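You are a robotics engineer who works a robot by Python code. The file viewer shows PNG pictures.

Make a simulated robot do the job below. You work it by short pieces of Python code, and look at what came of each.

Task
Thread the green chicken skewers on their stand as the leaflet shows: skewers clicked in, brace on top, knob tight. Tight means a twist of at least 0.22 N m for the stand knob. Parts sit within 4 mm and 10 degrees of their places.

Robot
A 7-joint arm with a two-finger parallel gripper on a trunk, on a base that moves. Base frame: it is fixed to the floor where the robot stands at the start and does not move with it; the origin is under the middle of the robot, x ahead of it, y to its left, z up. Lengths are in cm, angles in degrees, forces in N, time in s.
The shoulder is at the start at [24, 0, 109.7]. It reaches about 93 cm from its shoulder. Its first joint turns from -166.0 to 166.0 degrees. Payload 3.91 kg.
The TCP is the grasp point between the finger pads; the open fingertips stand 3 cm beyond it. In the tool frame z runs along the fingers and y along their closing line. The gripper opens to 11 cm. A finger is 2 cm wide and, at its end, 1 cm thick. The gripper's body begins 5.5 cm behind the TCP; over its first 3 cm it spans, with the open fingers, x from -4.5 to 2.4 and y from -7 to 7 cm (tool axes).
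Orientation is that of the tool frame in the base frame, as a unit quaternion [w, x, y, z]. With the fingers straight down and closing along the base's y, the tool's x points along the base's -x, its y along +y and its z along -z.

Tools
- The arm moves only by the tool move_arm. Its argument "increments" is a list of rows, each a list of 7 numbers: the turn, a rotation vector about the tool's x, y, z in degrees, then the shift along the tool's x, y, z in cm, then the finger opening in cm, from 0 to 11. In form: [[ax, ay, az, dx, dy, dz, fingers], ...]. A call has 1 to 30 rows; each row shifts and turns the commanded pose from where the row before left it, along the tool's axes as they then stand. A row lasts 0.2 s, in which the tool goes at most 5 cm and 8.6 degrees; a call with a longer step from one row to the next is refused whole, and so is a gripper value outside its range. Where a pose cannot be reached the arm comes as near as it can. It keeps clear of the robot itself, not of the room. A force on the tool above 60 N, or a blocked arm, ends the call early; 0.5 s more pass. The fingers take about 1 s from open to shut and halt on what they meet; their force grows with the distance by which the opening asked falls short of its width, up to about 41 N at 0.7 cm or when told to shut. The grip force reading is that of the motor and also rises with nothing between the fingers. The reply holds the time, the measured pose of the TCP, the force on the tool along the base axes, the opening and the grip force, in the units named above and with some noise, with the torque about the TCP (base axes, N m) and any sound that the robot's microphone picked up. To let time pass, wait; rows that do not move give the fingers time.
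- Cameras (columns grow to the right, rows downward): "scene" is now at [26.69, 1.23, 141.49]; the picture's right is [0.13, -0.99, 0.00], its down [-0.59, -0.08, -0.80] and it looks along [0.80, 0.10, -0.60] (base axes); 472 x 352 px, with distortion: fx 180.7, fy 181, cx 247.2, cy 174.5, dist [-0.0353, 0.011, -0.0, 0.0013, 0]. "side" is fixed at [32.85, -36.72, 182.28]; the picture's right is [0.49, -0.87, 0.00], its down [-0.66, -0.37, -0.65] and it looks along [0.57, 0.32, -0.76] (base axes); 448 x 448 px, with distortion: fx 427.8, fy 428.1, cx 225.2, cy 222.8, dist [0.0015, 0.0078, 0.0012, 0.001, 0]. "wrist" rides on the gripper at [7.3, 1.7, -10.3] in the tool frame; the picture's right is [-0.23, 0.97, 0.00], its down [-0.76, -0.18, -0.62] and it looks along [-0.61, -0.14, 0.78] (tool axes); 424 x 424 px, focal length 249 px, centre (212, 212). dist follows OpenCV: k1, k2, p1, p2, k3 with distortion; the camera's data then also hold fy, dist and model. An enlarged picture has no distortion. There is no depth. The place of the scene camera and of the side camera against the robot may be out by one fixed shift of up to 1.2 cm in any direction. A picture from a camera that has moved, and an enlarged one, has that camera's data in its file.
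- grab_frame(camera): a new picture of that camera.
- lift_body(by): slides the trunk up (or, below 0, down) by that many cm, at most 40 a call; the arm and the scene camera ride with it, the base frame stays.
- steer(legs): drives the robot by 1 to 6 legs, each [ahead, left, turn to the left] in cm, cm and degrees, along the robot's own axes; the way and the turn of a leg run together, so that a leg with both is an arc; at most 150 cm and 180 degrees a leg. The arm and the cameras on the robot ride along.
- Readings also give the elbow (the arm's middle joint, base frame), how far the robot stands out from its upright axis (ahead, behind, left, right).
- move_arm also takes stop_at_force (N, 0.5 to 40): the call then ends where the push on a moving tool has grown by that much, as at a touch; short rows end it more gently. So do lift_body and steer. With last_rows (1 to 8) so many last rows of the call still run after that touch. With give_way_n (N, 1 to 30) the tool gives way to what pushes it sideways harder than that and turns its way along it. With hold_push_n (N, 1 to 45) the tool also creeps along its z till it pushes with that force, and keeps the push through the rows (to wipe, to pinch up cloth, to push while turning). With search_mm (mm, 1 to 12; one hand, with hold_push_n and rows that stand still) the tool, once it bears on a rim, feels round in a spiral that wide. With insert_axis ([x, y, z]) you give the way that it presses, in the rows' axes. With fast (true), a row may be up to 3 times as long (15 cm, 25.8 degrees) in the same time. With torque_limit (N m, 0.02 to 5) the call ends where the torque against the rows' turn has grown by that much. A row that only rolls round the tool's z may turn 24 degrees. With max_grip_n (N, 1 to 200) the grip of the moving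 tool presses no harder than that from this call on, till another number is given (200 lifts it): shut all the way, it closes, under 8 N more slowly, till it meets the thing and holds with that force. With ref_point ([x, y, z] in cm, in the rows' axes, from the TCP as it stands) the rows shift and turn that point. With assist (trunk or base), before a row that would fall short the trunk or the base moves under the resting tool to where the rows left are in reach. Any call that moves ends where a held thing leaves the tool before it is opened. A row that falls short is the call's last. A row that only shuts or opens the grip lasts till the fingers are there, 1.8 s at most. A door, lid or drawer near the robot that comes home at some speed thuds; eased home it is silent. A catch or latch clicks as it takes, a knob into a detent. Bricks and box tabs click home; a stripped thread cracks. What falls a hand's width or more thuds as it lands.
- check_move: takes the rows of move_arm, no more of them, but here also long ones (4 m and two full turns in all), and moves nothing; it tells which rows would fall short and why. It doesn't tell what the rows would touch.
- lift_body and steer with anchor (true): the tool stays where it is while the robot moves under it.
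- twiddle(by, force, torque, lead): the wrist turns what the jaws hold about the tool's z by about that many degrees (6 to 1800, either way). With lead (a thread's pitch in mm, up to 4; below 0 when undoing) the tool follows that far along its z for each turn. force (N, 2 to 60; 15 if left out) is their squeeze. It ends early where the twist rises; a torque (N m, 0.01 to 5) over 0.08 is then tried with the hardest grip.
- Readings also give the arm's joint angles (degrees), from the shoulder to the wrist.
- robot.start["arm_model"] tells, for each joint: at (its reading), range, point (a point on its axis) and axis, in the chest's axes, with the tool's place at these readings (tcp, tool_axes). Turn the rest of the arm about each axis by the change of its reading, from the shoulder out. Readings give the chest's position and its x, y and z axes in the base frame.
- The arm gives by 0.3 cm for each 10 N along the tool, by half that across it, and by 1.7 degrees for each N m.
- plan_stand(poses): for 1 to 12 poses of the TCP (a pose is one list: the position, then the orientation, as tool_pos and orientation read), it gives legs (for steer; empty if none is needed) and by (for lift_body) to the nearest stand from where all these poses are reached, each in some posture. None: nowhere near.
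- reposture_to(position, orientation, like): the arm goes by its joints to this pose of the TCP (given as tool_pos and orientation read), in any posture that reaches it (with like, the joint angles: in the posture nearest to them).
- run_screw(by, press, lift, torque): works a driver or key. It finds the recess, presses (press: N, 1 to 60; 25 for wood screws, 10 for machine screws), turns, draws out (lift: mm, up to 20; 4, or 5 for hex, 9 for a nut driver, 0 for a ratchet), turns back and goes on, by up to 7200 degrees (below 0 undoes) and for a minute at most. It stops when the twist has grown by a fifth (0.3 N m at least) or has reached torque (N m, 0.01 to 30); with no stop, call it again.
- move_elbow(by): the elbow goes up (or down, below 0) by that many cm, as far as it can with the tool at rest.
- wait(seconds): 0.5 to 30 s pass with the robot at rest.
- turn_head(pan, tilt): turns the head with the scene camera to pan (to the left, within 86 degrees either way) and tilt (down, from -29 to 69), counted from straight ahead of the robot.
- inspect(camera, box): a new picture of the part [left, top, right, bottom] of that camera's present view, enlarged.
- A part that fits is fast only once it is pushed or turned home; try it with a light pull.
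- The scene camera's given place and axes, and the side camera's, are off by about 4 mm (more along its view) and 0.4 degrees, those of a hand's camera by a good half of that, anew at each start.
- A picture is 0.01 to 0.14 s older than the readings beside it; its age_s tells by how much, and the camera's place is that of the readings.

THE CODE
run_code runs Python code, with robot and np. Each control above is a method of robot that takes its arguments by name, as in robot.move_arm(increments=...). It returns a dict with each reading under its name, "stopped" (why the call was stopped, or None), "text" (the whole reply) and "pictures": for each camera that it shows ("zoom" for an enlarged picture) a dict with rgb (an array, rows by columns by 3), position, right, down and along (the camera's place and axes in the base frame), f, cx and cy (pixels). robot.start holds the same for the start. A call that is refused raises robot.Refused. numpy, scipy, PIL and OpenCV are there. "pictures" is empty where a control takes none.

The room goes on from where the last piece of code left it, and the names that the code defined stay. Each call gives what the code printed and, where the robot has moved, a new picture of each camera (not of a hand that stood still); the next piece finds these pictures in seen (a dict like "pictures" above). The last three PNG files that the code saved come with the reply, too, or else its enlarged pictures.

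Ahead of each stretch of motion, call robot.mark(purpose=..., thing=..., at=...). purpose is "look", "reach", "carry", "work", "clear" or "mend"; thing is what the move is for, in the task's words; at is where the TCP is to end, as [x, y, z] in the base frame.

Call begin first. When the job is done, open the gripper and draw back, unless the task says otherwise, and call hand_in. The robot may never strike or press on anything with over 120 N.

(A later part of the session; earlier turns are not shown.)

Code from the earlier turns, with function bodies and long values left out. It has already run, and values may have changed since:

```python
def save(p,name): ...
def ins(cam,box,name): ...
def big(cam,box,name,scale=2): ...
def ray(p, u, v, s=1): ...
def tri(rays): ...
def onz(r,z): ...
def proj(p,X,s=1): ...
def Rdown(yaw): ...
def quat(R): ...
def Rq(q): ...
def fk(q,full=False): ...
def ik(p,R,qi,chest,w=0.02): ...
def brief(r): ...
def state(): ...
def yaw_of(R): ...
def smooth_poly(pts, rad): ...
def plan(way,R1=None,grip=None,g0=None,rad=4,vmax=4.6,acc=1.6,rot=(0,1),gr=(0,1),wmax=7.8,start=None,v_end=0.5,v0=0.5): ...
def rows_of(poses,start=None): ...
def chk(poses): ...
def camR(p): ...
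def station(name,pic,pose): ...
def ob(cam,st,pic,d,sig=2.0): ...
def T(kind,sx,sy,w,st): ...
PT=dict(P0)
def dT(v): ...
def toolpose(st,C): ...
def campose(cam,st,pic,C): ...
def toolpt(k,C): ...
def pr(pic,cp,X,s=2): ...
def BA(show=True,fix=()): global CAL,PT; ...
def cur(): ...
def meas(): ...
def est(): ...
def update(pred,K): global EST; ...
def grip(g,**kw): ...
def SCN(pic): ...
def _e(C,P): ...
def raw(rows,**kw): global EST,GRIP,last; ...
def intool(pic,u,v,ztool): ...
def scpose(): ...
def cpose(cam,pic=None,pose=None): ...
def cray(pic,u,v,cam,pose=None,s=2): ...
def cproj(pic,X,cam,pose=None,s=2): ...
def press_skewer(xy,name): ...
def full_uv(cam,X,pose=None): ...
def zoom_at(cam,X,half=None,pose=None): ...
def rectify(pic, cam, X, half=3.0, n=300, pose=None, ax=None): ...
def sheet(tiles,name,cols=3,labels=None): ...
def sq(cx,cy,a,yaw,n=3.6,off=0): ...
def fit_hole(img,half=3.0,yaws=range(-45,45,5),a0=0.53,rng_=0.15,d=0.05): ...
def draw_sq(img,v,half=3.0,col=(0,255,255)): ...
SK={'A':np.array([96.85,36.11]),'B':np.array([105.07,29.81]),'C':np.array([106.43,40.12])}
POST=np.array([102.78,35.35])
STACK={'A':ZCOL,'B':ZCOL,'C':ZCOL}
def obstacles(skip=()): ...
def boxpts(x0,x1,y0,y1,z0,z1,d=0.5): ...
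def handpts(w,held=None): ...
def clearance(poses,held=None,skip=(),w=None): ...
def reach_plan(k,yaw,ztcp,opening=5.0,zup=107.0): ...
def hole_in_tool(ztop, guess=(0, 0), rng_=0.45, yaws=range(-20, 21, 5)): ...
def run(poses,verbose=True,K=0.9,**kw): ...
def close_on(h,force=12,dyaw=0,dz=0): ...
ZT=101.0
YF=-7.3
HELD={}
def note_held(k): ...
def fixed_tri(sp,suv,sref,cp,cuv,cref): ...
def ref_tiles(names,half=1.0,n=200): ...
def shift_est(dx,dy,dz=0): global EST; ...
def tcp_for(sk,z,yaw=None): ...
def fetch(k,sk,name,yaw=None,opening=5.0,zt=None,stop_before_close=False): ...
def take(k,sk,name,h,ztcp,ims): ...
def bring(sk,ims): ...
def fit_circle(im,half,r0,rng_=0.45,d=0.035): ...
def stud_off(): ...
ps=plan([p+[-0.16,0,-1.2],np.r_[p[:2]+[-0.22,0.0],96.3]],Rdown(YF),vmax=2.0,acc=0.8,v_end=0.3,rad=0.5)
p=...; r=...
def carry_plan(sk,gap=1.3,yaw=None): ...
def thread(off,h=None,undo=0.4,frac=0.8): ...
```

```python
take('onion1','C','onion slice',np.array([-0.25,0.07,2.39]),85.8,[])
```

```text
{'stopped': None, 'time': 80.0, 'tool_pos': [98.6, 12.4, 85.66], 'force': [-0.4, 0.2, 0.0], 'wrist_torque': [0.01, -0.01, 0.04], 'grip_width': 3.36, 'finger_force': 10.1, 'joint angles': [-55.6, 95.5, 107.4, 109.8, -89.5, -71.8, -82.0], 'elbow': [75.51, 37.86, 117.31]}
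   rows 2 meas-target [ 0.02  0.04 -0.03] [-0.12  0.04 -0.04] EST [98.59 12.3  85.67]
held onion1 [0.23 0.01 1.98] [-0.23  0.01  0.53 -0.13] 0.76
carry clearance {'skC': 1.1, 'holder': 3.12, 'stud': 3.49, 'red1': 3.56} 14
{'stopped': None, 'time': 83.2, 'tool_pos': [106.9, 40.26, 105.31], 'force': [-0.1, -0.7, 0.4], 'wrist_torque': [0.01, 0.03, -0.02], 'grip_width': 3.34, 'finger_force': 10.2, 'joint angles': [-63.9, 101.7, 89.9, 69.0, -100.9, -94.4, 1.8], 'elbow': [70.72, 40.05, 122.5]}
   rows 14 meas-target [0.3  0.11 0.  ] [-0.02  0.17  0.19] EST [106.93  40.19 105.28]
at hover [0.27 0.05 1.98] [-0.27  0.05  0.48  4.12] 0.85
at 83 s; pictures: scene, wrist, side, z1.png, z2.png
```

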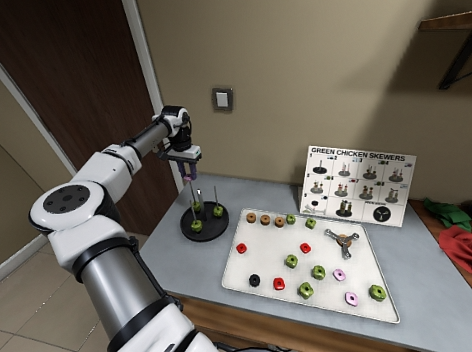

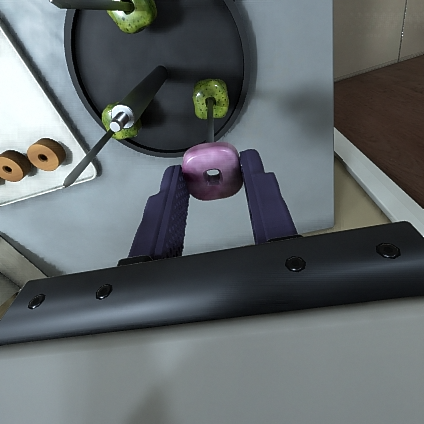

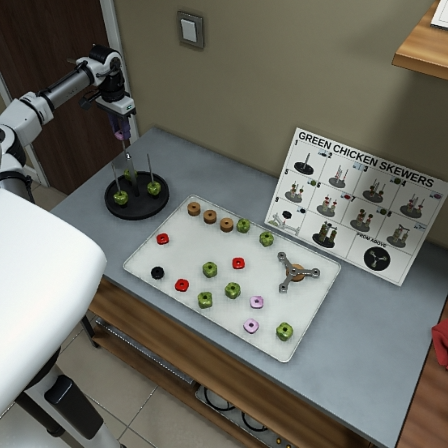

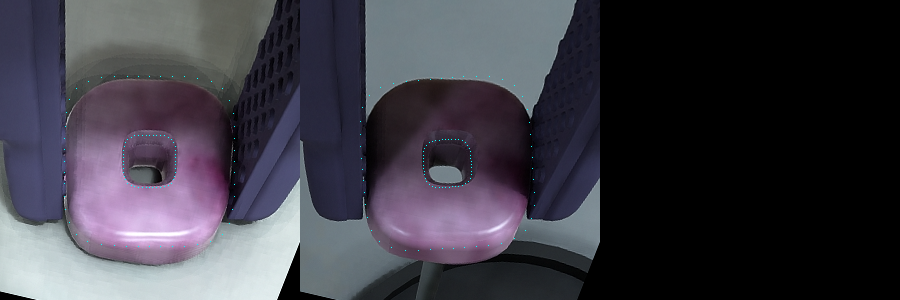

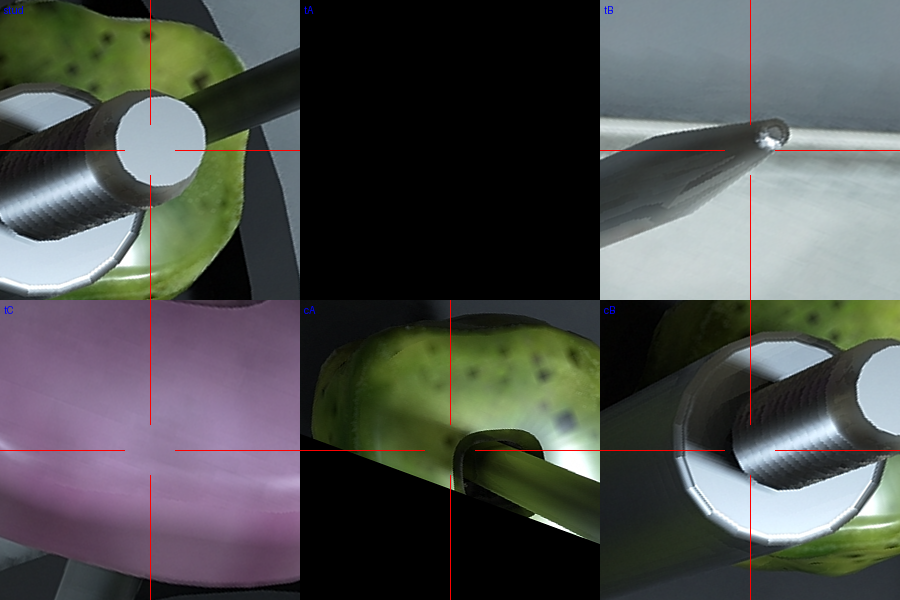

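```python
N=['stud','tA','tB','tC']
def ref_tiles(names,half=1.0,n=300):
    T_=[]
    for k in names:
        X=PT['post_top'] if k=='stud' else (np.r_[SK[k[-1]],ZT+0.05] if k[0]=='t' else np.r_[SK[k[-1]],STACK[k[-1]]])
        u,v=full_uv('wrist',X)
        if not(5<u<419 and 5<v<300): T_.append(np.zeros((n,n,3),np.uint8));continue
        im=rectify(zoom_at('wrist',X),'wrist',X,half,n)
        c=n//2;im[c,:c-25]=(255,0,0);im[c,c+25:]=(255,0,0);im[:c-25,c]=(255,0,0);im[c+25:,c]=(255,0,0);T_.append(im)
    return T_
def bring(sk,ims):
    ps=carry_plan(sk,gap=1.2)
    cl=clearance(ps,held=HELD['zb'],w=HELD['w']);print('carry clearance',cl,len(ps))
    t=robot.check_move(increments=rows_of(ps))['text']
    if min(cl.values())<0.6 or 'every row is in reach' not in t: print('NOT MOVED',t);return None
    robot.mark(purpose='carry',thing=HELD['name'],at=[*SK[sk],float(ps[-1][0][2])])
    r=run(ps);HELD['sk']=sk
    h,v,s,im2=hole_in_tool(HELD['zt'],rng_=0.3);print('at hover',h,v,round(s,2));HELD['h2']=h
    NN=['stud']+['t'+j for j in 'ABC' if j!=sk]+['c'+sk]
    sheet(ref_tiles(NN)+[ims[-1],im2],'z2.png',3,NN+['held','hover'])
    return True
if thread((0.05,-0.06),h=(0.18,0.02),frac=1.0,undo=0.0):
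    fetch('onion2','B','onion slice')
```

```text
correction [-0.27 -0.17]
{'stopped': None, 'time': 84.6, 'tool_pos': [106.64, 39.97, 103.08], 'force': [1.4, 0.1, -0.1], 'wrist_torque': [0.0, 0.04, 0.02], 'grip_width': 3.34, 'finger_force': 10.1, 'joint angles': [-64.8, 100.9, 91.8, 71.2, -100.6, -91.9, 1.4], 'elbow': [70.76, 40.11, 121.77]}
   rows 5 meas-target [ 0.1  -0.16  0.03] [ 0.23  0.06 -0.27] EST [106.61  40.08 103.03]
{'stopped': None, 'time': 86.0, 'tool_pos': [106.56, 40.18, 96.21], 'force': [0.0, 0.0, -0.4], 'wrist_torque': [-0.01, -0.03, 0.02], 'grip_width': 3.34, 'finger_force': 9.7, 'joint angles': [-65.3, 95.8, 95.2, 73.0, -96.8, -86.9, 0.6], 'elbow': [70.29, 41.12, 118.29]}
   rows 5 meas-target [-0.09  0.09 -0.15] [ 0.18  0.1  -0.31] EST [106.53  40.16  96.16]
{'stopped': None, 'time': 86.5, 'tool_pos': [106.55, 40.18, 96.2], 'force': [0.0, 0.2, 0.4], 'wrist_torque': [-0.02, 0.0, 0.0], 'grip_width': 4.76, 'finger_force': 0.1, 'joint angles': [-65.3, 95.8, 95.2, 73.0, -96.8, -86.9, 0.6], 'elbow': [70.4, 40.93, 118.55]}
  >> ['mean force: [0.15, -0.11, -0.06]']
   rows 1 meas-target [-0.02  0.01 -0.02] [ 0.02  0.01 -0.03] EST [106.51  40.17  96.15]
reach clearance {'chF': 0.8, 'skC': 0.94, 'stud': 1.33, 'post': 1.67} 20
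{'stopped': None, 'time': 91.3, 'tool_pos': [86.75, -15.89, 85.91], 'force': [0.2, -0.6, 0.0], 'wrist_torque': [0.0, 0.02, 0.02], 'grip_width': 5.17, 'finger_force': 0.0, 'joint angles': [-18.1, 99.4, 109.6, 116.7, -89.6, -68.2, -124.3], 'elbow': [87.19, 18.1, 119.56]}
   rows 20 meas-target [ 0.02 -0.17 -0.02] [-0.2  -0.09 -0.03] EST [ 86.76 -15.86  85.83]
before grip [0.1  0.12 2.14] [-0.1   0.12  0.52  0.56] 0.73
{'stopped': None, 'time': 93.2, 'tool_pos': [86.64, -15.8, 85.85], 'force': [0.4, 0.3, -0.1], 'wrist_torque': [-0.01, 0.05, 0.03], 'grip_width': 3.37, 'finger_force': 9.5, 'joint angles': [-17.8, 99.4, 109.7, 116.8, -89.6, -68.5, -124.7], 'elbow': [87.38, 17.63, 119.5]}
   rows 2 meas-target [ 0.06 -0.01  0.03] [ 0.19 -0.13  0.02] EST [ 86.68 -15.82  85.77]
held onion2 [0.02 0.06 2.08] [-0.02  0.06  0.46  0.28] 0.8
carry clearance {'skB': 1.2, 'chF': 1.58, 'onion3': 3.01, 'stud': 3.52} 17
{'stopped': None, 'time': 97.1, 'tool_pos': [105.16, 29.95, 105.5], 'force': [0.7, -0.4, 0.4], 'wrist_torque': [-0.05, 0.02, 0.02], 'grip_width': 3.35, 'finger_force': 10.0, 'joint angles': [-64.7, 104.2, 89.1, 86.0, -104.3, -91.8, -14.5], 'elbow': [70.66, 40.05, 123.79]}
   rows 17 meas-target [ 0.09  0.18 -0.02] [-0.27 -0.06  0.3 ] EST [105.16  29.91 105.47]
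at hover [0.03 0.05 2.08] [-0.03  0.05  0.47  2.74] 0.8
at 97 s; pictures: scene, wrist, side, z3.png, z2.png
```

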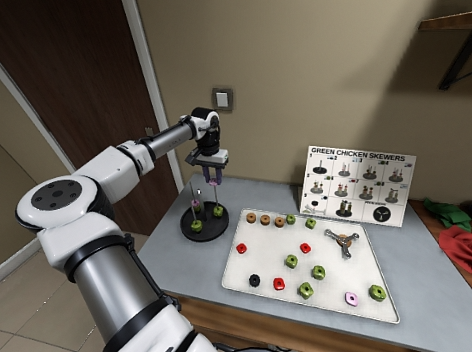

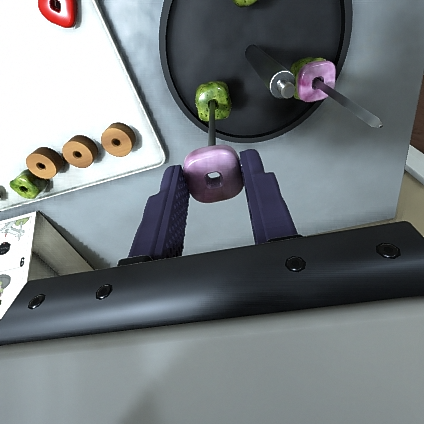

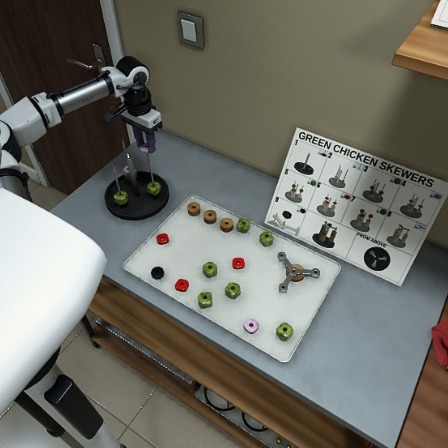

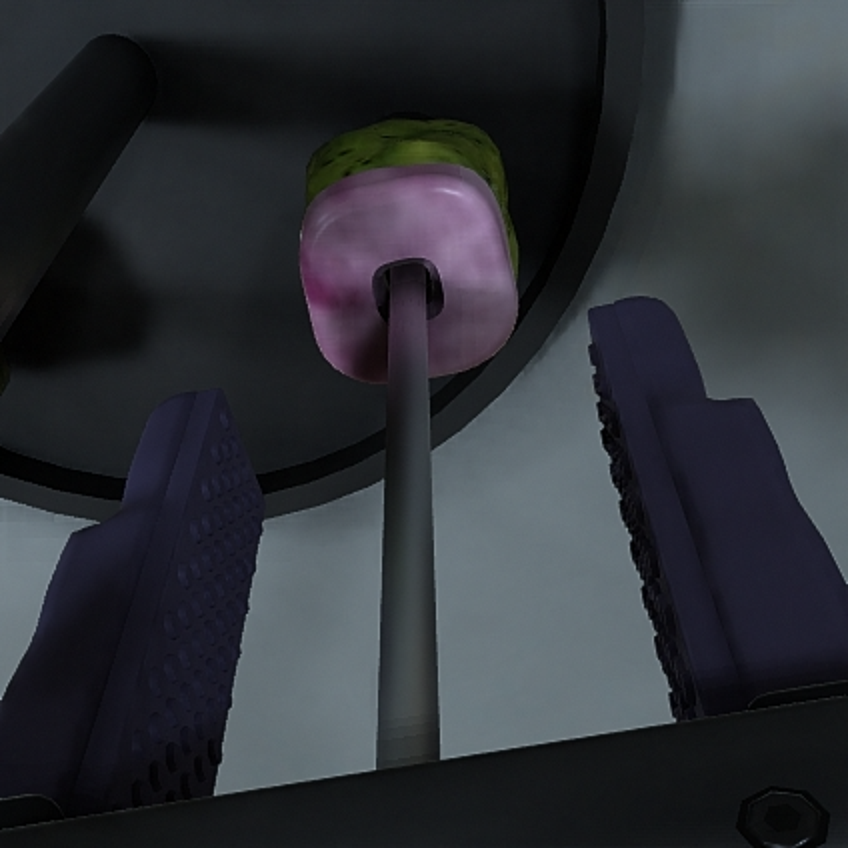

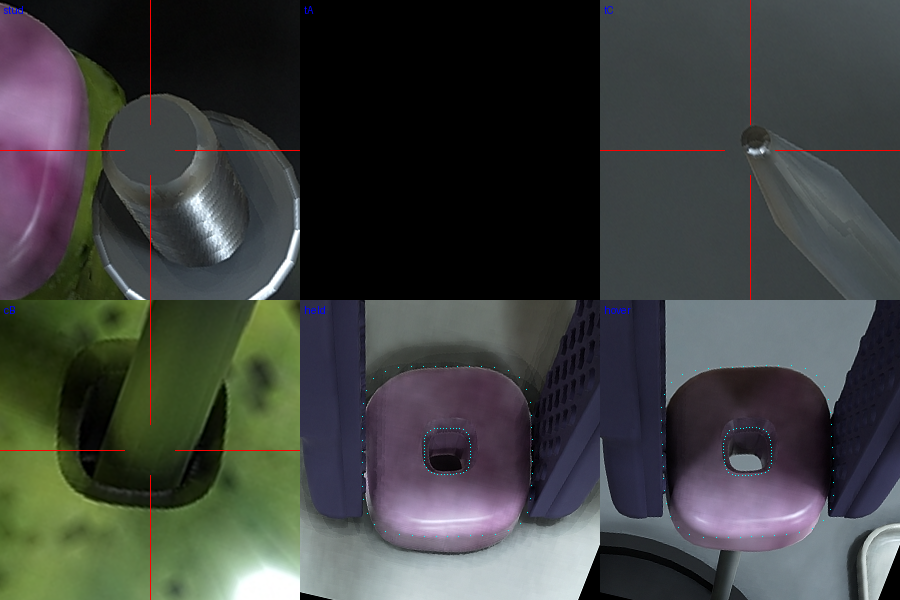

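```python
if thread((0.07,-0.02),h=(-0.06,0.04),frac=1.0,undo=0.0):
    fetch('onion3','A','onion slice')
```

```text
correction [-0.09 -0.15]
{'stopped': None, 'time': 98.5, 'tool_pos': [104.9, 29.71, 103.29], 'force': [0.7, 0.3, 0.3], 'wrist_torque': [0.01, -0.01, -0.02], 'grip_width': 3.35, 'finger_force': 9.4, 'joint angles': [-65.0, 102.4, 90.2, 87.9, -102.1, -90.3, -15.2], 'elbow': [70.39, 40.2, 123.05]}
   rows 5 meas-target [-0.07 -0.09  0.1 ] [ 0.26 -0.07 -0.14] EST [105.01  29.78 103.13]
{'stopped': None, 'time': 100.1, 'tool_pos': [104.92, 29.72, 96.6], 'force': [0.8, 2.1, 1.6], 'wrist_torque': [0.08, -0.02, -0.05], 'grip_width': 3.35, 'finger_force': 9.5, 'joint angles': [-64.6, 97.9, 95.7, 89.3, -97.6, -84.7, -16.3], 'elbow': [70.55, 40.7, 119.9]}
   rows 6 meas-target [-0.02 -0.09  0.22] [ 0.42 -0.03 -0.14] EST [104.99  29.7   96.5 ]
{'stopped': None, 'time': 100.8, 'tool_pos': [104.99, 29.56, 96.32], 'force': [-0.9, 0.9, 0.7], 'wrist_torque': [0.0, 0.01, -0.01], 'grip_width': 4.74, 'finger_force': 0.0, 'joint angles': [-64.7, 97.9, 95.6, 89.4, -97.6, -84.7, -16.3], 'elbow': [70.55, 40.7, 119.9]}
  >> ['mean force: [0.03, 0.86, 0.1]']
   rows 1 meas-target [-0.01 -0.15 -0.17] [ 0.05 -0.03 -0.04] EST [104.98  29.56  96.35]
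reach clearance {'skB': 1.16, 'stud': 1.56, 'post': 1.66, 'chG': 2.34} 18
{'stopped': None, 'time': 104.8, 'tool_pos': [79.79, -17.75, 85.78], 'force': [-0.3, 0.8, -0.3], 'wrist_torque': [-0.04, 0.02, 0.03], 'grip_width': 5.03, 'finger_force': 0.1, 'joint angles': [-13.9, 97.1, 108.5, 124.2, -85.4, -70.8, -96.8], 'elbow': [88.11, 15.56, 118.71]}
   rows 18 meas-target [-0.08 -0.19 -0.02] [-0.02 -0.13  0.02] EST [ 79.92 -17.75  85.83]
before grip [0.01 0.18 2.14] [-0.01  0.18  0.55  0.99] 0.95
{'stopped': None, 'time': 106.7, 'tool_pos': [80.05, -17.29, 85.87], 'force': [-0.2, 0.9, 0.2], 'wrist_torque': [0.01, -0.05, -0.01], 'grip_width': 3.37, 'finger_force': 11.2, 'joint angles': [-14.6, 97.0, 108.4, 124.2, -85.8, -70.7, -96.1], 'elbow': [87.82, 15.81, 118.72]}
   rows 2 meas-target [0.08 0.17 0.13] [-0.05  0.37  0.06] EST [ 80.02 -17.42  85.87]
held onion3 [0.01 0.01 2.18] [-0.01  0.01  0.54 -1.  ] 0.95
carry clearance {'skA': 1.2, 'chG': 3.11, 'stud': 4.22, 'post': 4.89} 18
{'stopped': None, 'time': 110.8, 'tool_pos': [96.88, 36.11, 105.52], 'force': [0.3, 0.1, -0.6], 'wrist_torque': [-0.01, 0.03, 0.0], 'grip_width': 3.32, 'finger_force': 9.9, 'joint angles': [-80.3, 102.8, 85.3, 97.4, -103.5, -93.0, -10.3], 'elbow': [61.76, 43.82, 123.12]}
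   rows 18 meas-target [-0.03  0.03 -0.13] [-0.2   0.08 -0.22] EST [ 96.83  36.13 105.46]
at hover [0.02 0.02 2.18] [-0.02  0.02  0.53 -9.8 ] 0.94
at 111 s; pictures: scene, wrist, side, z3.png, z2.png
```

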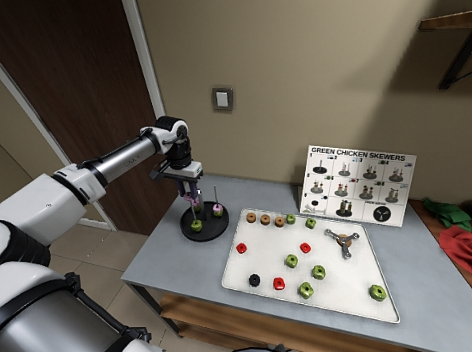

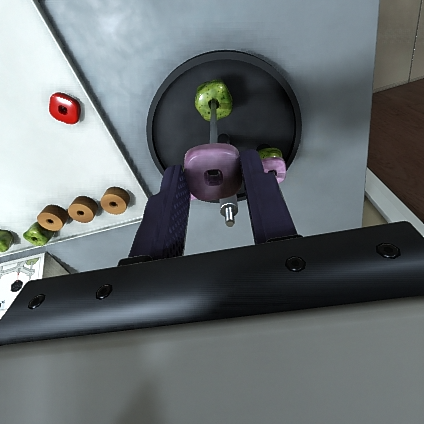

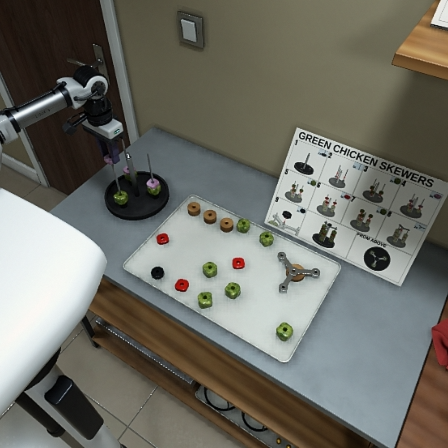

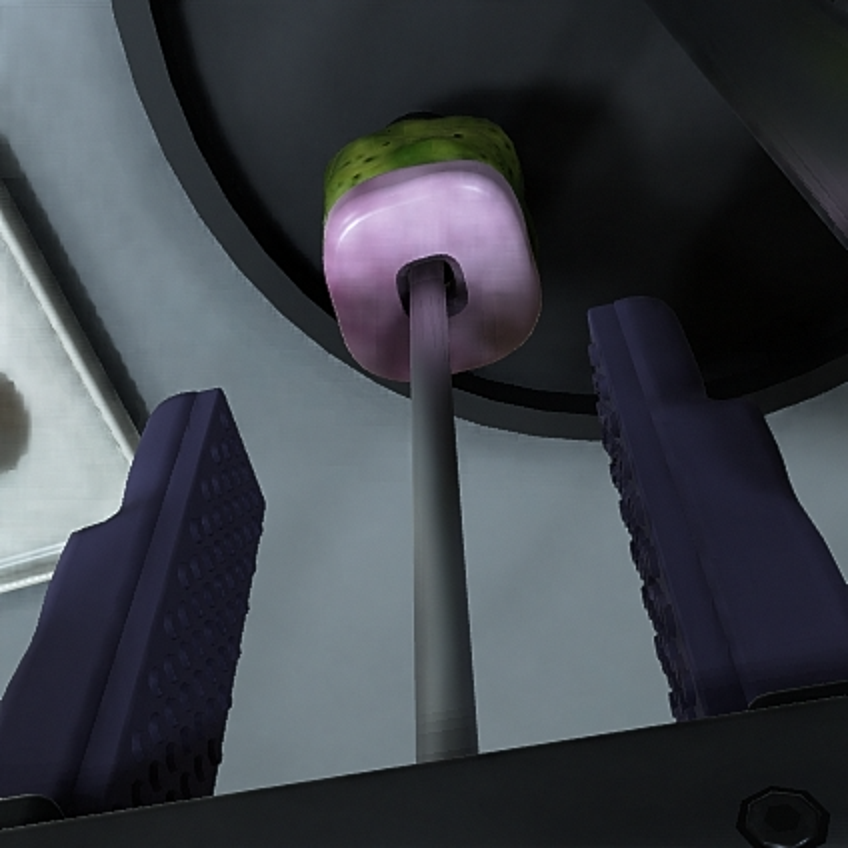

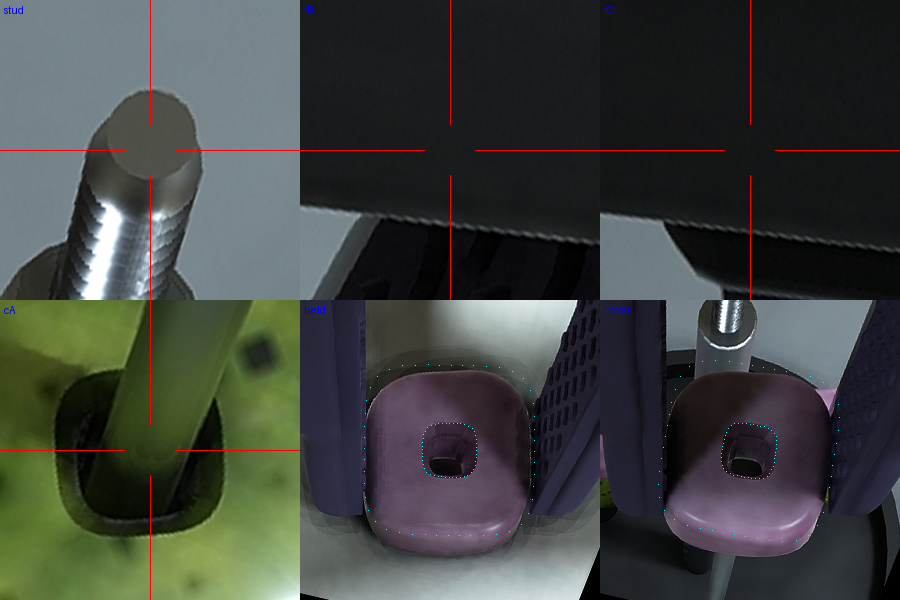

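```python
if thread((0.08,0.0),h=(0.02,0.02),frac=0.7,undo=0.3):
    fetch('chD','C','green chicken piece')
```

```text
correction [ 0.12 -0.04]
{'stopped': None, 'time': 112.1, 'tool_pos': [96.94, 36.18, 103.24], 'force': [-2.5, -0.8, 1.9], 'wrist_torque': [-0.05, 0.08, -0.02], 'grip_width': 3.32, 'finger_force': 10.3, 'joint angles': [-80.4, 101.0, 86.7, 98.3, -101.3, -91.3, -11.2], 'elbow': [61.46, 43.87, 122.27]}
   rows 5 meas-target [0.13 0.03 0.02] [-0.14 -0.26  0.33] EST [ 96.83  36.1  103.23]
{'stopped': None, 'time': 113.7, 'tool_pos': [96.8, 36.09, 96.33], 'force': [0.1, 0.2, -0.6], 'wrist_torque': [0.01, 0.02, 0.0], 'grip_width': 3.32, 'finger_force': 10.0, 'joint angles': [-80.6, 97.0, 92.8, 100.2, -96.4, -85.6, -12.1], 'elbow': [61.51, 44.39, 119.19]}
   rows 6 meas-target [ 0.2  -0.01  0.1 ] [-0.07 -0.38  0.32] EST [96.85 36.1  96.39]
{'stopped': None, 'time': 114.5, 'tool_pos': [96.78, 36.1, 96.35], 'force': [-0.3, 0.7, 0.2], 'wrist_torque': [-0.02, -0.02, -0.01], 'grip_width': 4.83, 'finger_force': 0.2, 'joint angles': [-80.6, 97.0, 92.8, 100.2, -96.4, -85.6, -12.1], 'elbow': [61.51, 44.39, 119.19]}
  >> ['mean force: [0.16, 0.06, 0.13]']
   rows 1 meas-target [0.   0.01 0.03] [-0.01 -0.05  0.03] EST [96.85 36.11 96.41]
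reach clearance {'skA': 1.21, 'stud': 1.97, 'chF': 2.9, 'post': 3.5} 15
{'stopped': None, 'time': 117.9, 'tool_pos': [88.62, -0.04, 86.67], 'force': [0.4, 0.3, 1.0], 'wrist_torque': [0.05, 0.0, 0.03], 'grip_width': 4.95, 'finger_force': 0.0, 'joint angles': [-46.2, 94.3, 105.5, 126.8, -84.3, -75.2, -53.3], 'elbow': [79.57, 33.39, 116.73]}
   rows 15 meas-target [-0.35  0.2  -0.09] [ 0.1   0.22 -0.06] EST [88.73 -0.03 86.62]
before grip [-0.36  0.02  1.33] [0.36 0.02 0.53 5.63] 0.84
{'stopped': None, 'time': 119.6, 'tool_pos': [89.16, -0.21, 86.85], 'force': [0.0, 0.4, 0.1], 'wrist_torque': [-0.01, 0.01, -0.02], 'grip_width': 3.53, 'finger_force': 11.2, 'joint angles': [-45.9, 94.2, 105.1, 126.0, -84.7, -75.4, -52.8], 'elbow': [79.94, 33.32, 116.98]}
   rows 2 meas-target [0.13 0.   0.11] [ 0.01  0.2  -0.  ] EST [89.19 -0.18 86.8 ]
held chD [ 0.04 -0.05  1.5 ] [-0.04 -0.05  0.51  7.11] 0.76
carry clearance {'skC': 1.2, 'stud': 3.77, 'chF': 3.79, 'red3': 4.19} 16
{'stopped': None, 'time': 123.3, 'tool_pos': [106.4, 40.02, 106.51], 'force': [0.4, 0.1, -0.3], 'wrist_torque': [0.0, 0.0, 0.0], 'grip_width': 3.53, 'finger_force': 11.2, 'joint angles': [-64.9, 102.0, 88.1, 70.1, -100.8, -95.6, 1.7], 'elbow': [70.5, 40.31, 122.62]}
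   rows 16 meas-target [-0.03 -0.14 -0.07] [-0.21 -0.12 -0.28] EST [106.45  40.04 106.44]
at hover [ 0.09 -0.    1.5 ] [-0.09 -0.    0.54  4.69] 0.79
at 123 s; pictures: scene, wrist, side, z3.png, z2.png
```

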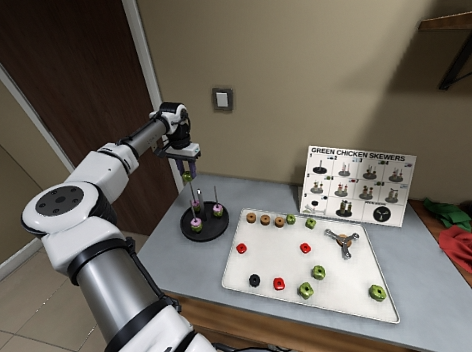

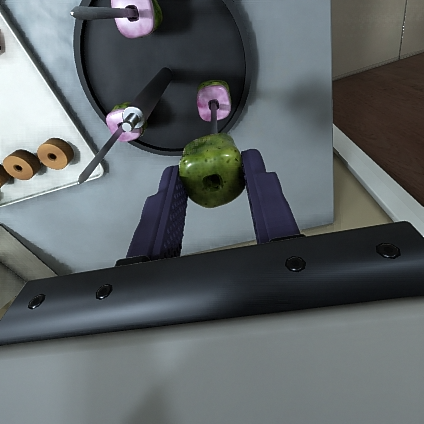

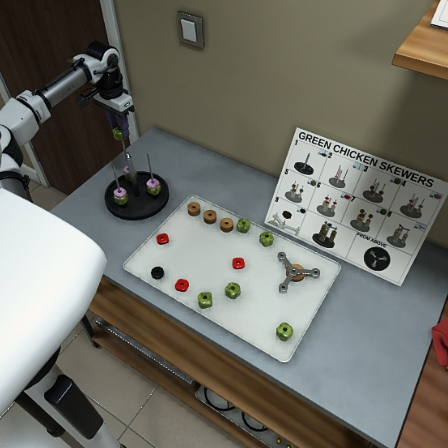

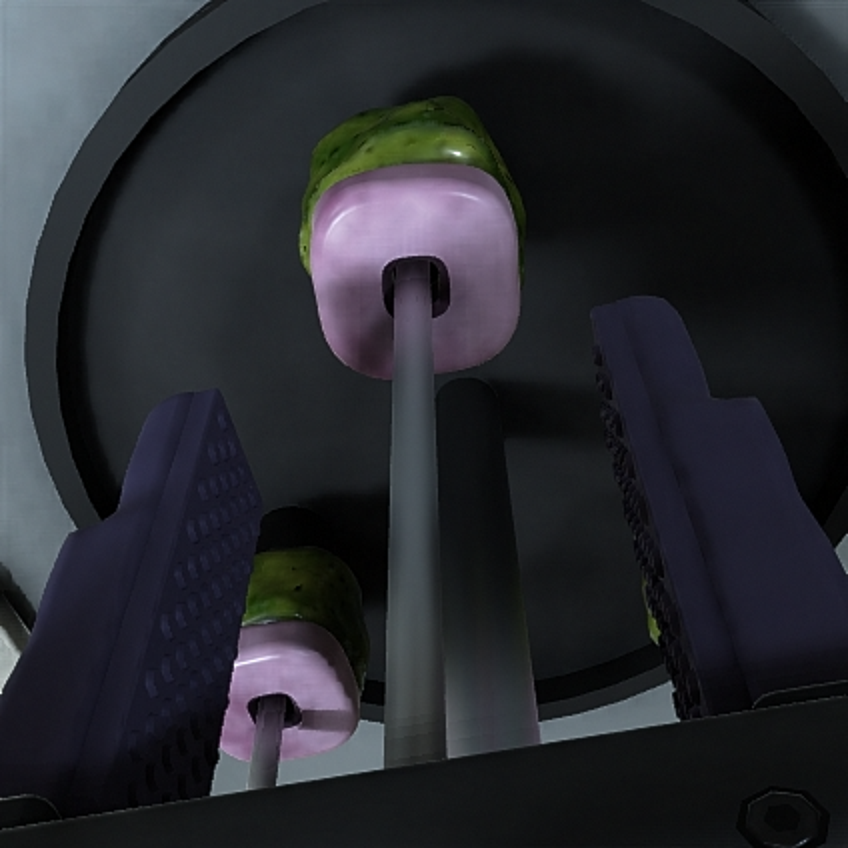

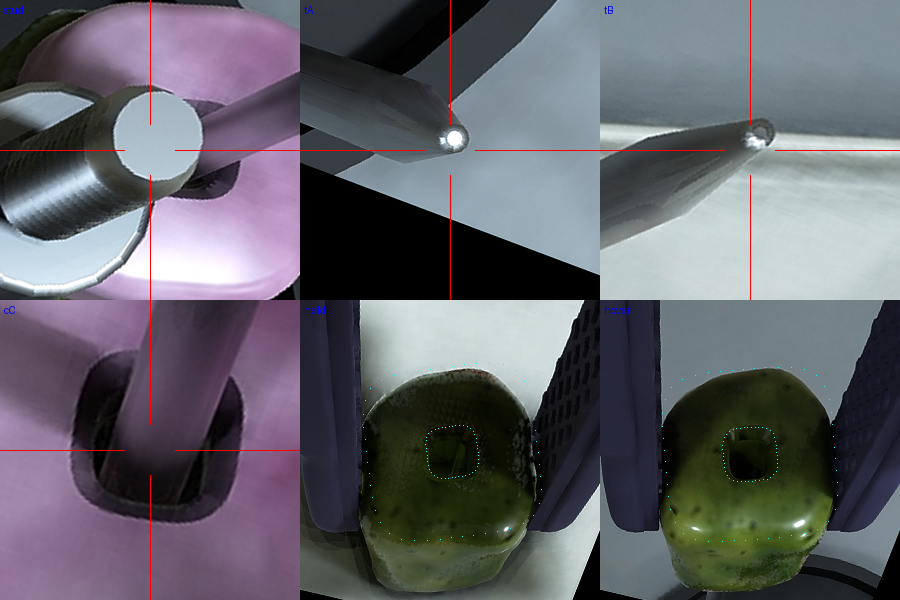

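```python
if thread((0.06,-0.05),h=(0.07,0.0),frac=0.65,undo=0.3):
    fetch('chE','B','green chicken piece')
```

```text
correction [0.11 0.02]
{'stopped': None, 'time': 124.6, 'tool_pos': [106.49, 40.07, 104.22], 'force': [0.3, 0.3, 0.7], 'wrist_torque': [-0.01, 0.0, -0.02], 'grip_width': 3.53, 'finger_force': 11.0, 'joint angles': [-64.9, 101.0, 90.0, 71.0, -100.0, -93.6, 0.8], 'elbow': [70.65, 40.43, 121.81]}
   rows 5 meas-target [ 0.1  -0.01  0.07] [ 0.4  -0.07  0.3 ] EST [106.46  40.1  104.15]
{'stopped': None, 'time': 126.2, 'tool_pos': [106.44, 40.08, 96.49], 'force': [1.0, -0.3, -0.3], 'wrist_torque': [-0.03, -0.01, -0.03], 'grip_width': 3.53, 'finger_force': 10.5, 'joint angles': [-65.7, 95.5, 94.5, 73.6, -96.2, -87.2, -0.4], 'elbow': [70.26, 40.96, 118.19]}
   rows 6 meas-target [ 0.02 -0.02  0.15] [ 0.37 -0.13  0.27] EST [106.44  40.08  96.43]
{'stopped': None, 'time': 127.0, 'tool_pos': [106.43, 40.09, 96.48], 'force': [0.4, -0.4, 0.8], 'wrist_torque': [0.0, 0.03, -0.03], 'grip_width': 4.82, 'finger_force': 0.1, 'joint angles': [-65.7, 95.5, 94.5, 73.6, -96.2, -87.2, -0.3], 'elbow': [70.26, 40.96, 118.19]}
  >> ['mean force: [0.41, -0.16, -0.07]']
   rows 1 meas-target [-0.01  0.01  0.01] [ 0.03 -0.01  0.03] EST [106.43  40.09  96.44]
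reach clearance {'skC': 1.24, 'stud': 1.58, 'post': 1.59, 'stC': 1.65} 18
{'stopped': None, 'time': 131.0, 'tool_pos': [80.06, -3.81, 86.84], 'force': [0.5, -1.4, -0.5], 'wrist_torque': [-0.02, -0.02, 0.03], 'grip_width': 5.02, 'finger_force': 0.0, 'joint angles': [-38.9, 101.4, 109.9, 138.9, -82.4, -68.2, -129.6], 'elbow': [82.09, 29.67, 120.94]}
   rows 18 meas-target [-0.18  0.11  0.06] [-0.08 -0.03 -0.07] EST [80.11 -3.85 86.75]
before grip [ 0.03 -0.22  1.47] [-0.03 -0.22  0.53  8.37] 0.88
{'stopped': None, 'time': 132.7, 'tool_pos': [80.23, -4.07, 86.68], 'force': [0.6, -0.2, -0.4], 'wrist_torque': [0.03, 0.01, 0.05], 'grip_width': 3.52, 'finger_force': 10.0, 'joint angles': [-38.4, 101.2, 109.8, 138.5, -82.6, -68.4, -129.6], 'elbow': [82.0, 29.5, 121.0]}
   rows 2 meas-target [ 0.06 -0.06 -0.  ] [-0.08 -0.01 -0.02] EST [80.25 -4.1  86.7 ]
held chE [0.03 0.01 1.42] [-0.03  0.01  0.53  7.07] 0.87
carry clearance {'skB': 1.2, 'chF': 2.42, 'red2': 3.58, 'stud': 3.73} 16
{'stopped': None, 'time': 136.3, 'tool_pos': [105.41, 29.73, 106.28], 'force': [-0.5, 0.2, -0.7], 'wrist_torque': [-0.03, 0.02, -0.01], 'grip_width': 3.52, 'finger_force': 10.0, 'joint angles': [-63.7, 103.4, 87.3, 84.6, -103.2, -94.0, -14.1], 'elbow': [70.78, 39.87, 123.31]}
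   rows 16 meas-target [ 0.42 -0.05 -0.19] [-0.05  0.06  0.02] EST [105.51  29.75 106.22]
at hover [0.02 0.   1.42] [-0.02  0.    0.53  9.23] 0.79
at 136 s; pictures: scene, wrist, side, z3.png, z2.png
```

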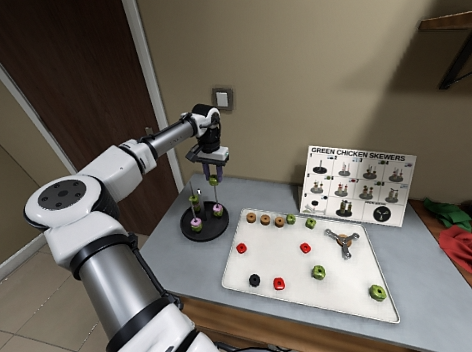

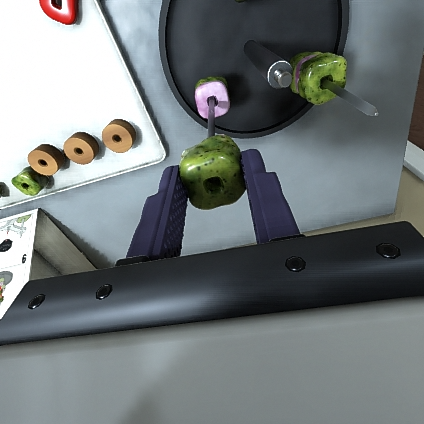

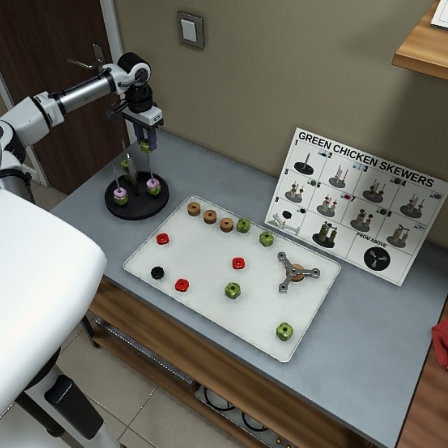

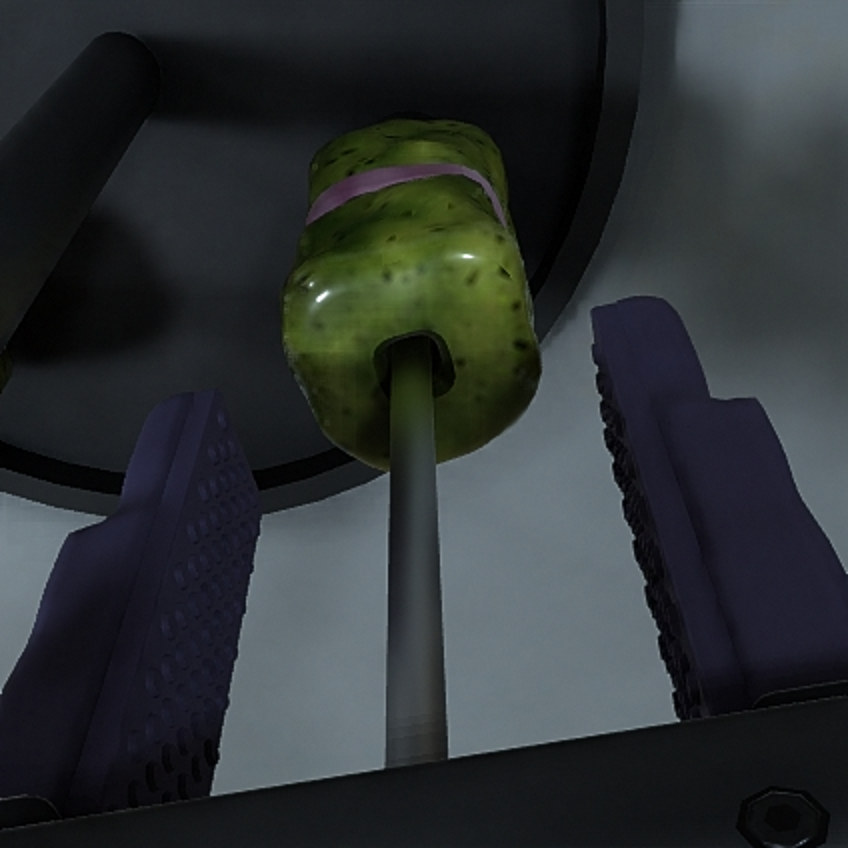

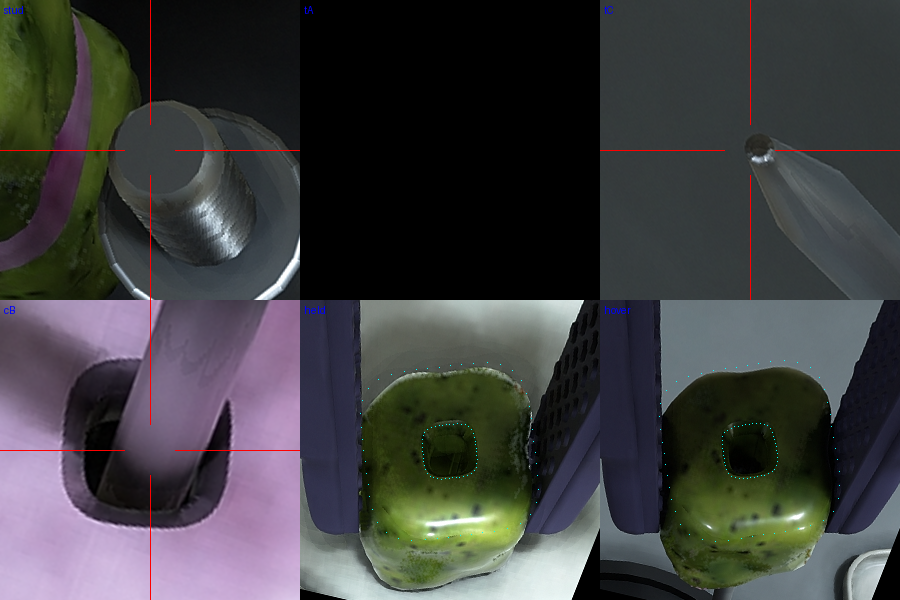

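```python
if thread((0.02,-0.06),h=(0.02,0.0),frac=0.88,undo=0.05):
    fetch('chF','A','green chicken piece')
```

```text
correction [-0.4 -0. ]
{'stopped': None, 'time': 137.7, 'tool_pos': [105.04, 29.89, 104.19], 'force': [-1.1, 0.3, -0.4], 'wrist_torque': [0.01, 0.04, -0.02], 'grip_width': 3.52, 'finger_force': 10.0, 'joint angles': [-64.7, 101.6, 88.1, 86.7, -101.6, -92.6, -14.9], 'elbow': [70.43, 40.49, 122.23]}
   rows 5 meas-target [-0.08  0.07  0.12] [-0.06  0.08  0.04] EST [105.14  29.81 104.07]
{'stopped': None, 'time': 139.3, 'tool_pos': [104.9, 29.97, 96.45], 'force': [1.9, -0.4, 0.1], 'wrist_torque': [-0.01, -0.05, 0.0], 'grip_width': 3.52, 'finger_force': 10.5, 'joint angles': [-65.1, 96.1, 93.8, 89.1, -96.3, -86.3, -16.0], 'elbow': [70.28, 41.03, 119.03]}
   rows 6 meas-target [-0.18  0.09  0.15] [-0.04 -0.03 -0.08] EST [105.    29.89  96.43]
{'stopped': None, 'time': 140.1, 'tool_pos': [104.73, 29.99, 96.34], 'force': [-0.5, -0.4, 1.1], 'wrist_torque': [0.0, 0.02, 0.0], 'grip_width': 4.81, 'finger_force': 0.1, 'joint angles': [-65.3, 96.1, 93.7, 89.3, -96.3, -86.3, -16.1], 'elbow': [70.49, 41.03, 119.04]}
  >> ['mean force: [0.87, -0.67, 0.12]']
   rows 1 meas-target [-0.24 -0.01 -0.06] [-0.09 -0.    0.02] EST [104.78  29.88  96.38]
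reach clearance {'skB': 1.17, 'post': 1.29, 'stud': 1.51, 'stB': 1.6} 16
{'stopped': None, 'time': 144.0, 'tool_pos': [86.23, -9.03, 86.9], 'force': [0.5, 0.2, 0.4], 'wrist_torque': [-0.03, 0.0, 0.01], 'grip_width': 5.02, 'finger_force': 0.1, 'joint angles': [-30.8, 96.0, 106.3, 124.7, -85.6, -73.4, -88.2], 'elbow': [85.1, 25.9, 117.85]}
   rows 16 meas-target [-0.03 -0.21  0.14] [ 0.23 -0.08 -0.1 ] EST [86.31 -9.02 86.83]
before grip [-0.01  0.13  1.55] [0.01 0.13 0.53 7.8 ] 0.76
{'stopped': None, 'time': 145.6, 'tool_pos': [86.32, -8.79, 86.63], 'force': [-0.1, -0.2, 0.7], 'wrist_torque': [-0.01, -0.01, -0.01], 'grip_width': 3.53, 'finger_force': 10.7, 'joint angles': [-31.4, 95.7, 106.5, 124.9, -85.2, -73.0, -87.8], 'elbow': [84.69, 25.81, 118.01]}
   rows 2 meas-target [ 0.    0.13 -0.05] [-0.19 -0.04 -0.03] EST [86.33 -8.77 86.65]
held chF [ 0.02 -0.02  1.37] [-0.02 -0.02  0.53  9.84] 0.75
carry clearance {'skA': 1.2, 'stud': 4.21, 'post': 4.88, 'red3': 5.22} 16
{'stopped': None, 'time': 149.2, 'tool_pos': [97.08, 36.17, 106.35], 'force': [-0.9, 0.1, -0.9], 'wrist_torque': [-0.04, 0.01, -0.03], 'grip_width': 3.51, 'finger_force': 10.4, 'joint angles': [-79.6, 102.0, 83.6, 96.5, -102.8, -95.1, -11.1], 'elbow': [62.18, 43.5, 122.91]}
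   rows 16 meas-target [ 0.22 -0.08 -0.07] [-0.07  0.21  0.49] EST [ 97.06  36.05 106.31]
at hover [-0.02  0.07  1.37] [0.02 0.07 0.51 5.96] 0.75
at 149 s; pictures: scene, wrist, side, z3.png, z2.png
```

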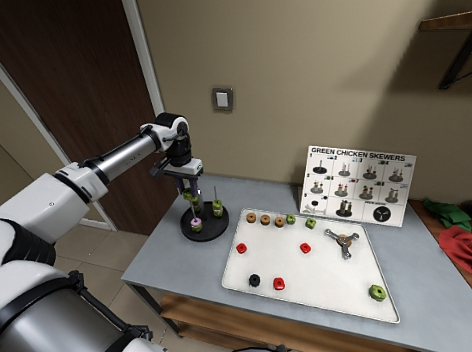

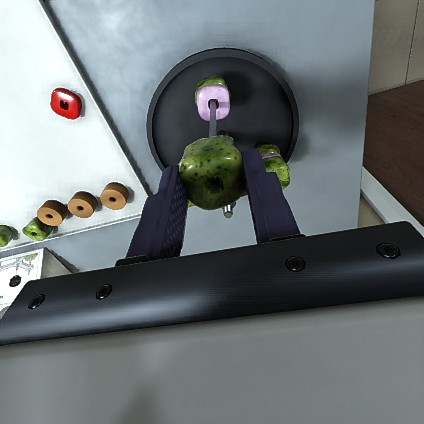

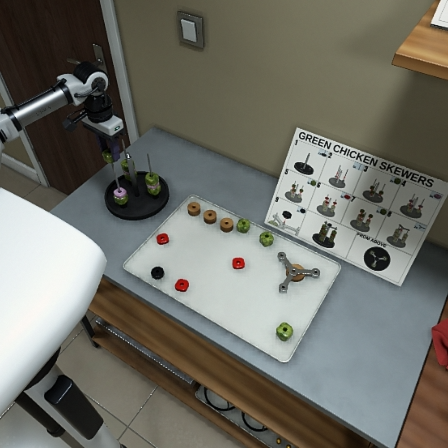

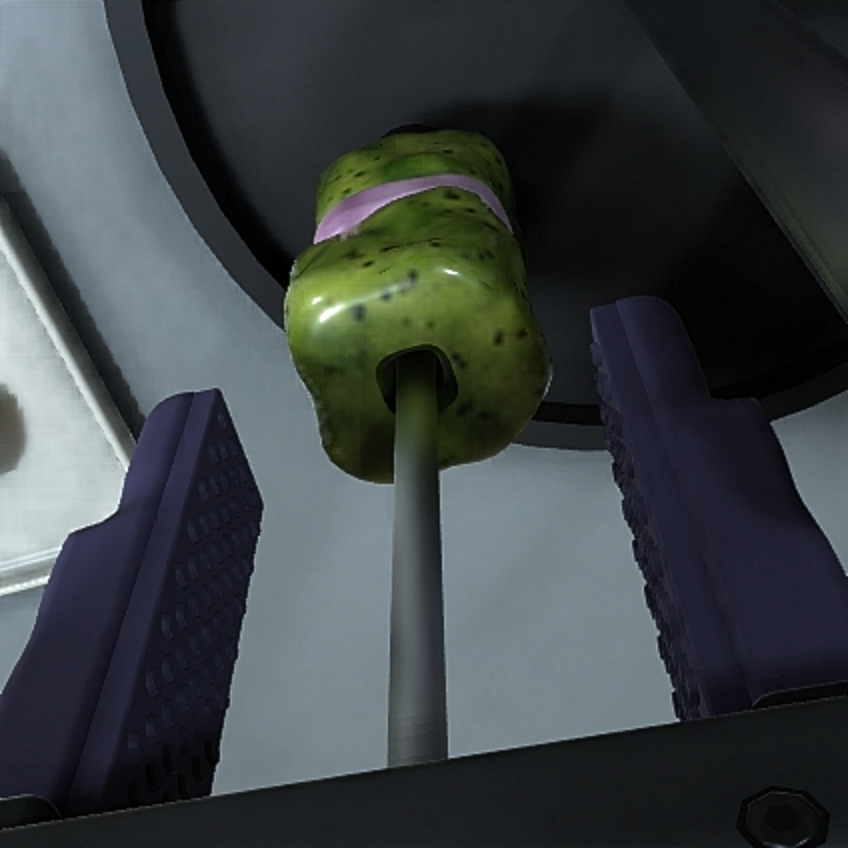

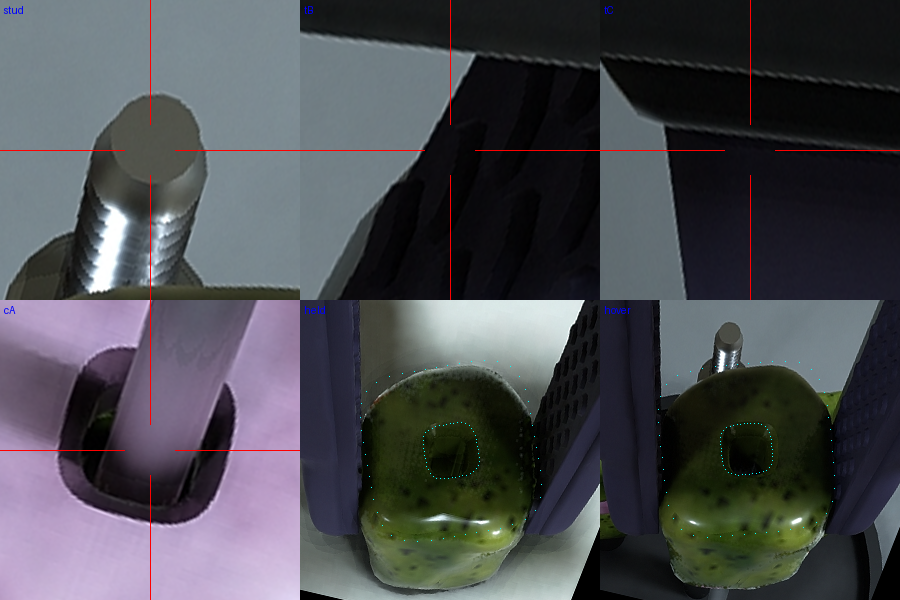

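```python
if thread((0.06,-0.04),h=(0.0,0.02),frac=0.75,undo=0.3):
    fetch('red1','C','red pepper slice',opening=4.7)
```

```text
correction [-0.16 -0.  ]
{'stopped': None, 'time': 150.6, 'tool_pos': [96.98, 36.16, 104.06], 'force': [0.3, -1.1, -0.1], 'wrist_torque': [-0.03, -0.03, 0.0], 'grip_width': 3.51, 'finger_force': 10.4, 'joint angles': [-80.4, 101.0, 85.5, 98.0, -101.4, -92.9, -10.6], 'elbow': [61.76, 43.93, 122.18]}
   rows 5 meas-target [ 0.06  0.07 -0.02] [ 0.03  0.01 -0.27] EST [ 96.89  36.09 104.02]
{'stopped': None, 'time': 152.2, 'tool_pos': [96.89, 35.97, 96.49], 'force': [-0.3, 0.5, 0.3], 'wrist_torque': [0.0, 0.0, -0.01], 'grip_width': 3.51, 'finger_force': 10.2, 'joint angles': [-80.3, 94.8, 91.6, 100.1, -94.3, -87.7, -12.0], 'elbow': [61.77, 44.59, 118.2]}
   rows 6 meas-target [-0.02 -0.12  0.12] [ 0.05 -0.01 -0.23] EST [96.91 35.98 96.41]
{'stopped': None, 'time': 152.9, 'tool_pos': [96.89, 35.97, 96.49], 'force': [-0.2, 0.0, -0.4], 'wrist_torque': [0.03, 0.0, 0.01], 'grip_width': 4.84, 'finger_force': 0.1, 'joint angles': [-80.3, 94.7, 91.6, 100.1, -94.3, -87.7, -12.0], 'elbow': [61.77, 44.59, 118.2]}
  >> ['mean force: [-0.02, 0.07, 0.15]']
   rows 1 meas-target [-0.   -0.01  0.01] [ 0.   -0.   -0.03] EST [96.91 35.97 96.42]
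reach clearance {'skA': 1.21, 'stA': 1.62, 'stud': 1.89, 'post': 3.46} 12
{'stopped': None, 'time': 156.0, 'tool_pos': [91.84, 18.08, 85.63], 'force': [0.1, 0.0, 0.2], 'wrist_torque': [0.0, -0.01, -0.04], 'grip_width': 4.84, 'finger_force': 0.2, 'joint angles': [-72.0, 88.7, 103.4, 121.5, -81.8, -79.2, -6.1], 'elbow': [66.29, 43.17, 113.47]}
   rows 12 meas-target [-0.04  0.27 -0.16] [-0.1  -0.09 -0.42] EST [91.92 18.06 85.7 ]
before grip [-0.34 -0.14  2.02] [ 0.34 -0.14  0.54 -3.55] 0.72
{'stopped': None, 'time': 157.5, 'tool_pos': [92.06, 17.75, 85.65], 'force': [0.2, 0.0, -0.5], 'wrist_torque': [0.01, 0.01, -0.01], 'grip_width': 3.34, 'finger_force': 10.6, 'joint angles': [-71.3, 88.7, 103.4, 121.4, -81.7, -79.5, -7.0], 'elbow': [67.06, 42.86, 113.23]}
   rows 2 meas-target [ 0.    0.05 -0.08] [ 0.3  -0.    0.35] EST [92.07 17.78 85.68]
held red1 [0.   0.05 1.99] [-0.    0.05  0.53  1.74] 0.64
carry clearance {'skC': 1.2, 'stud': 3.41, 'post': 4.44, 'skB': 4.66} 13
{'stopped': None, 'time': 160.5, 'tool_pos': [106.39, 40.03, 105.61], 'force': [-0.7, -0.1, 0.3], 'wrist_torque': [0.01, 0.0, 0.01], 'grip_width': 3.34, 'finger_force': 9.9, 'joint angles': [-64.7, 100.9, 88.1, 70.3, -99.8, -95.4, 1.2], 'elbow': [70.53, 40.47, 121.88]}
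   rows 13 meas-target [ 0.03 -0.01  0.19] [-0.19  0.    0.  ] EST [106.45  40.06 105.56]
at hover [0.13 0.04 1.99] [-0.13  0.04  0.5  16.54] 0.66
at 161 s; pictures: scene, wrist, side, z3.png, z2.png
```

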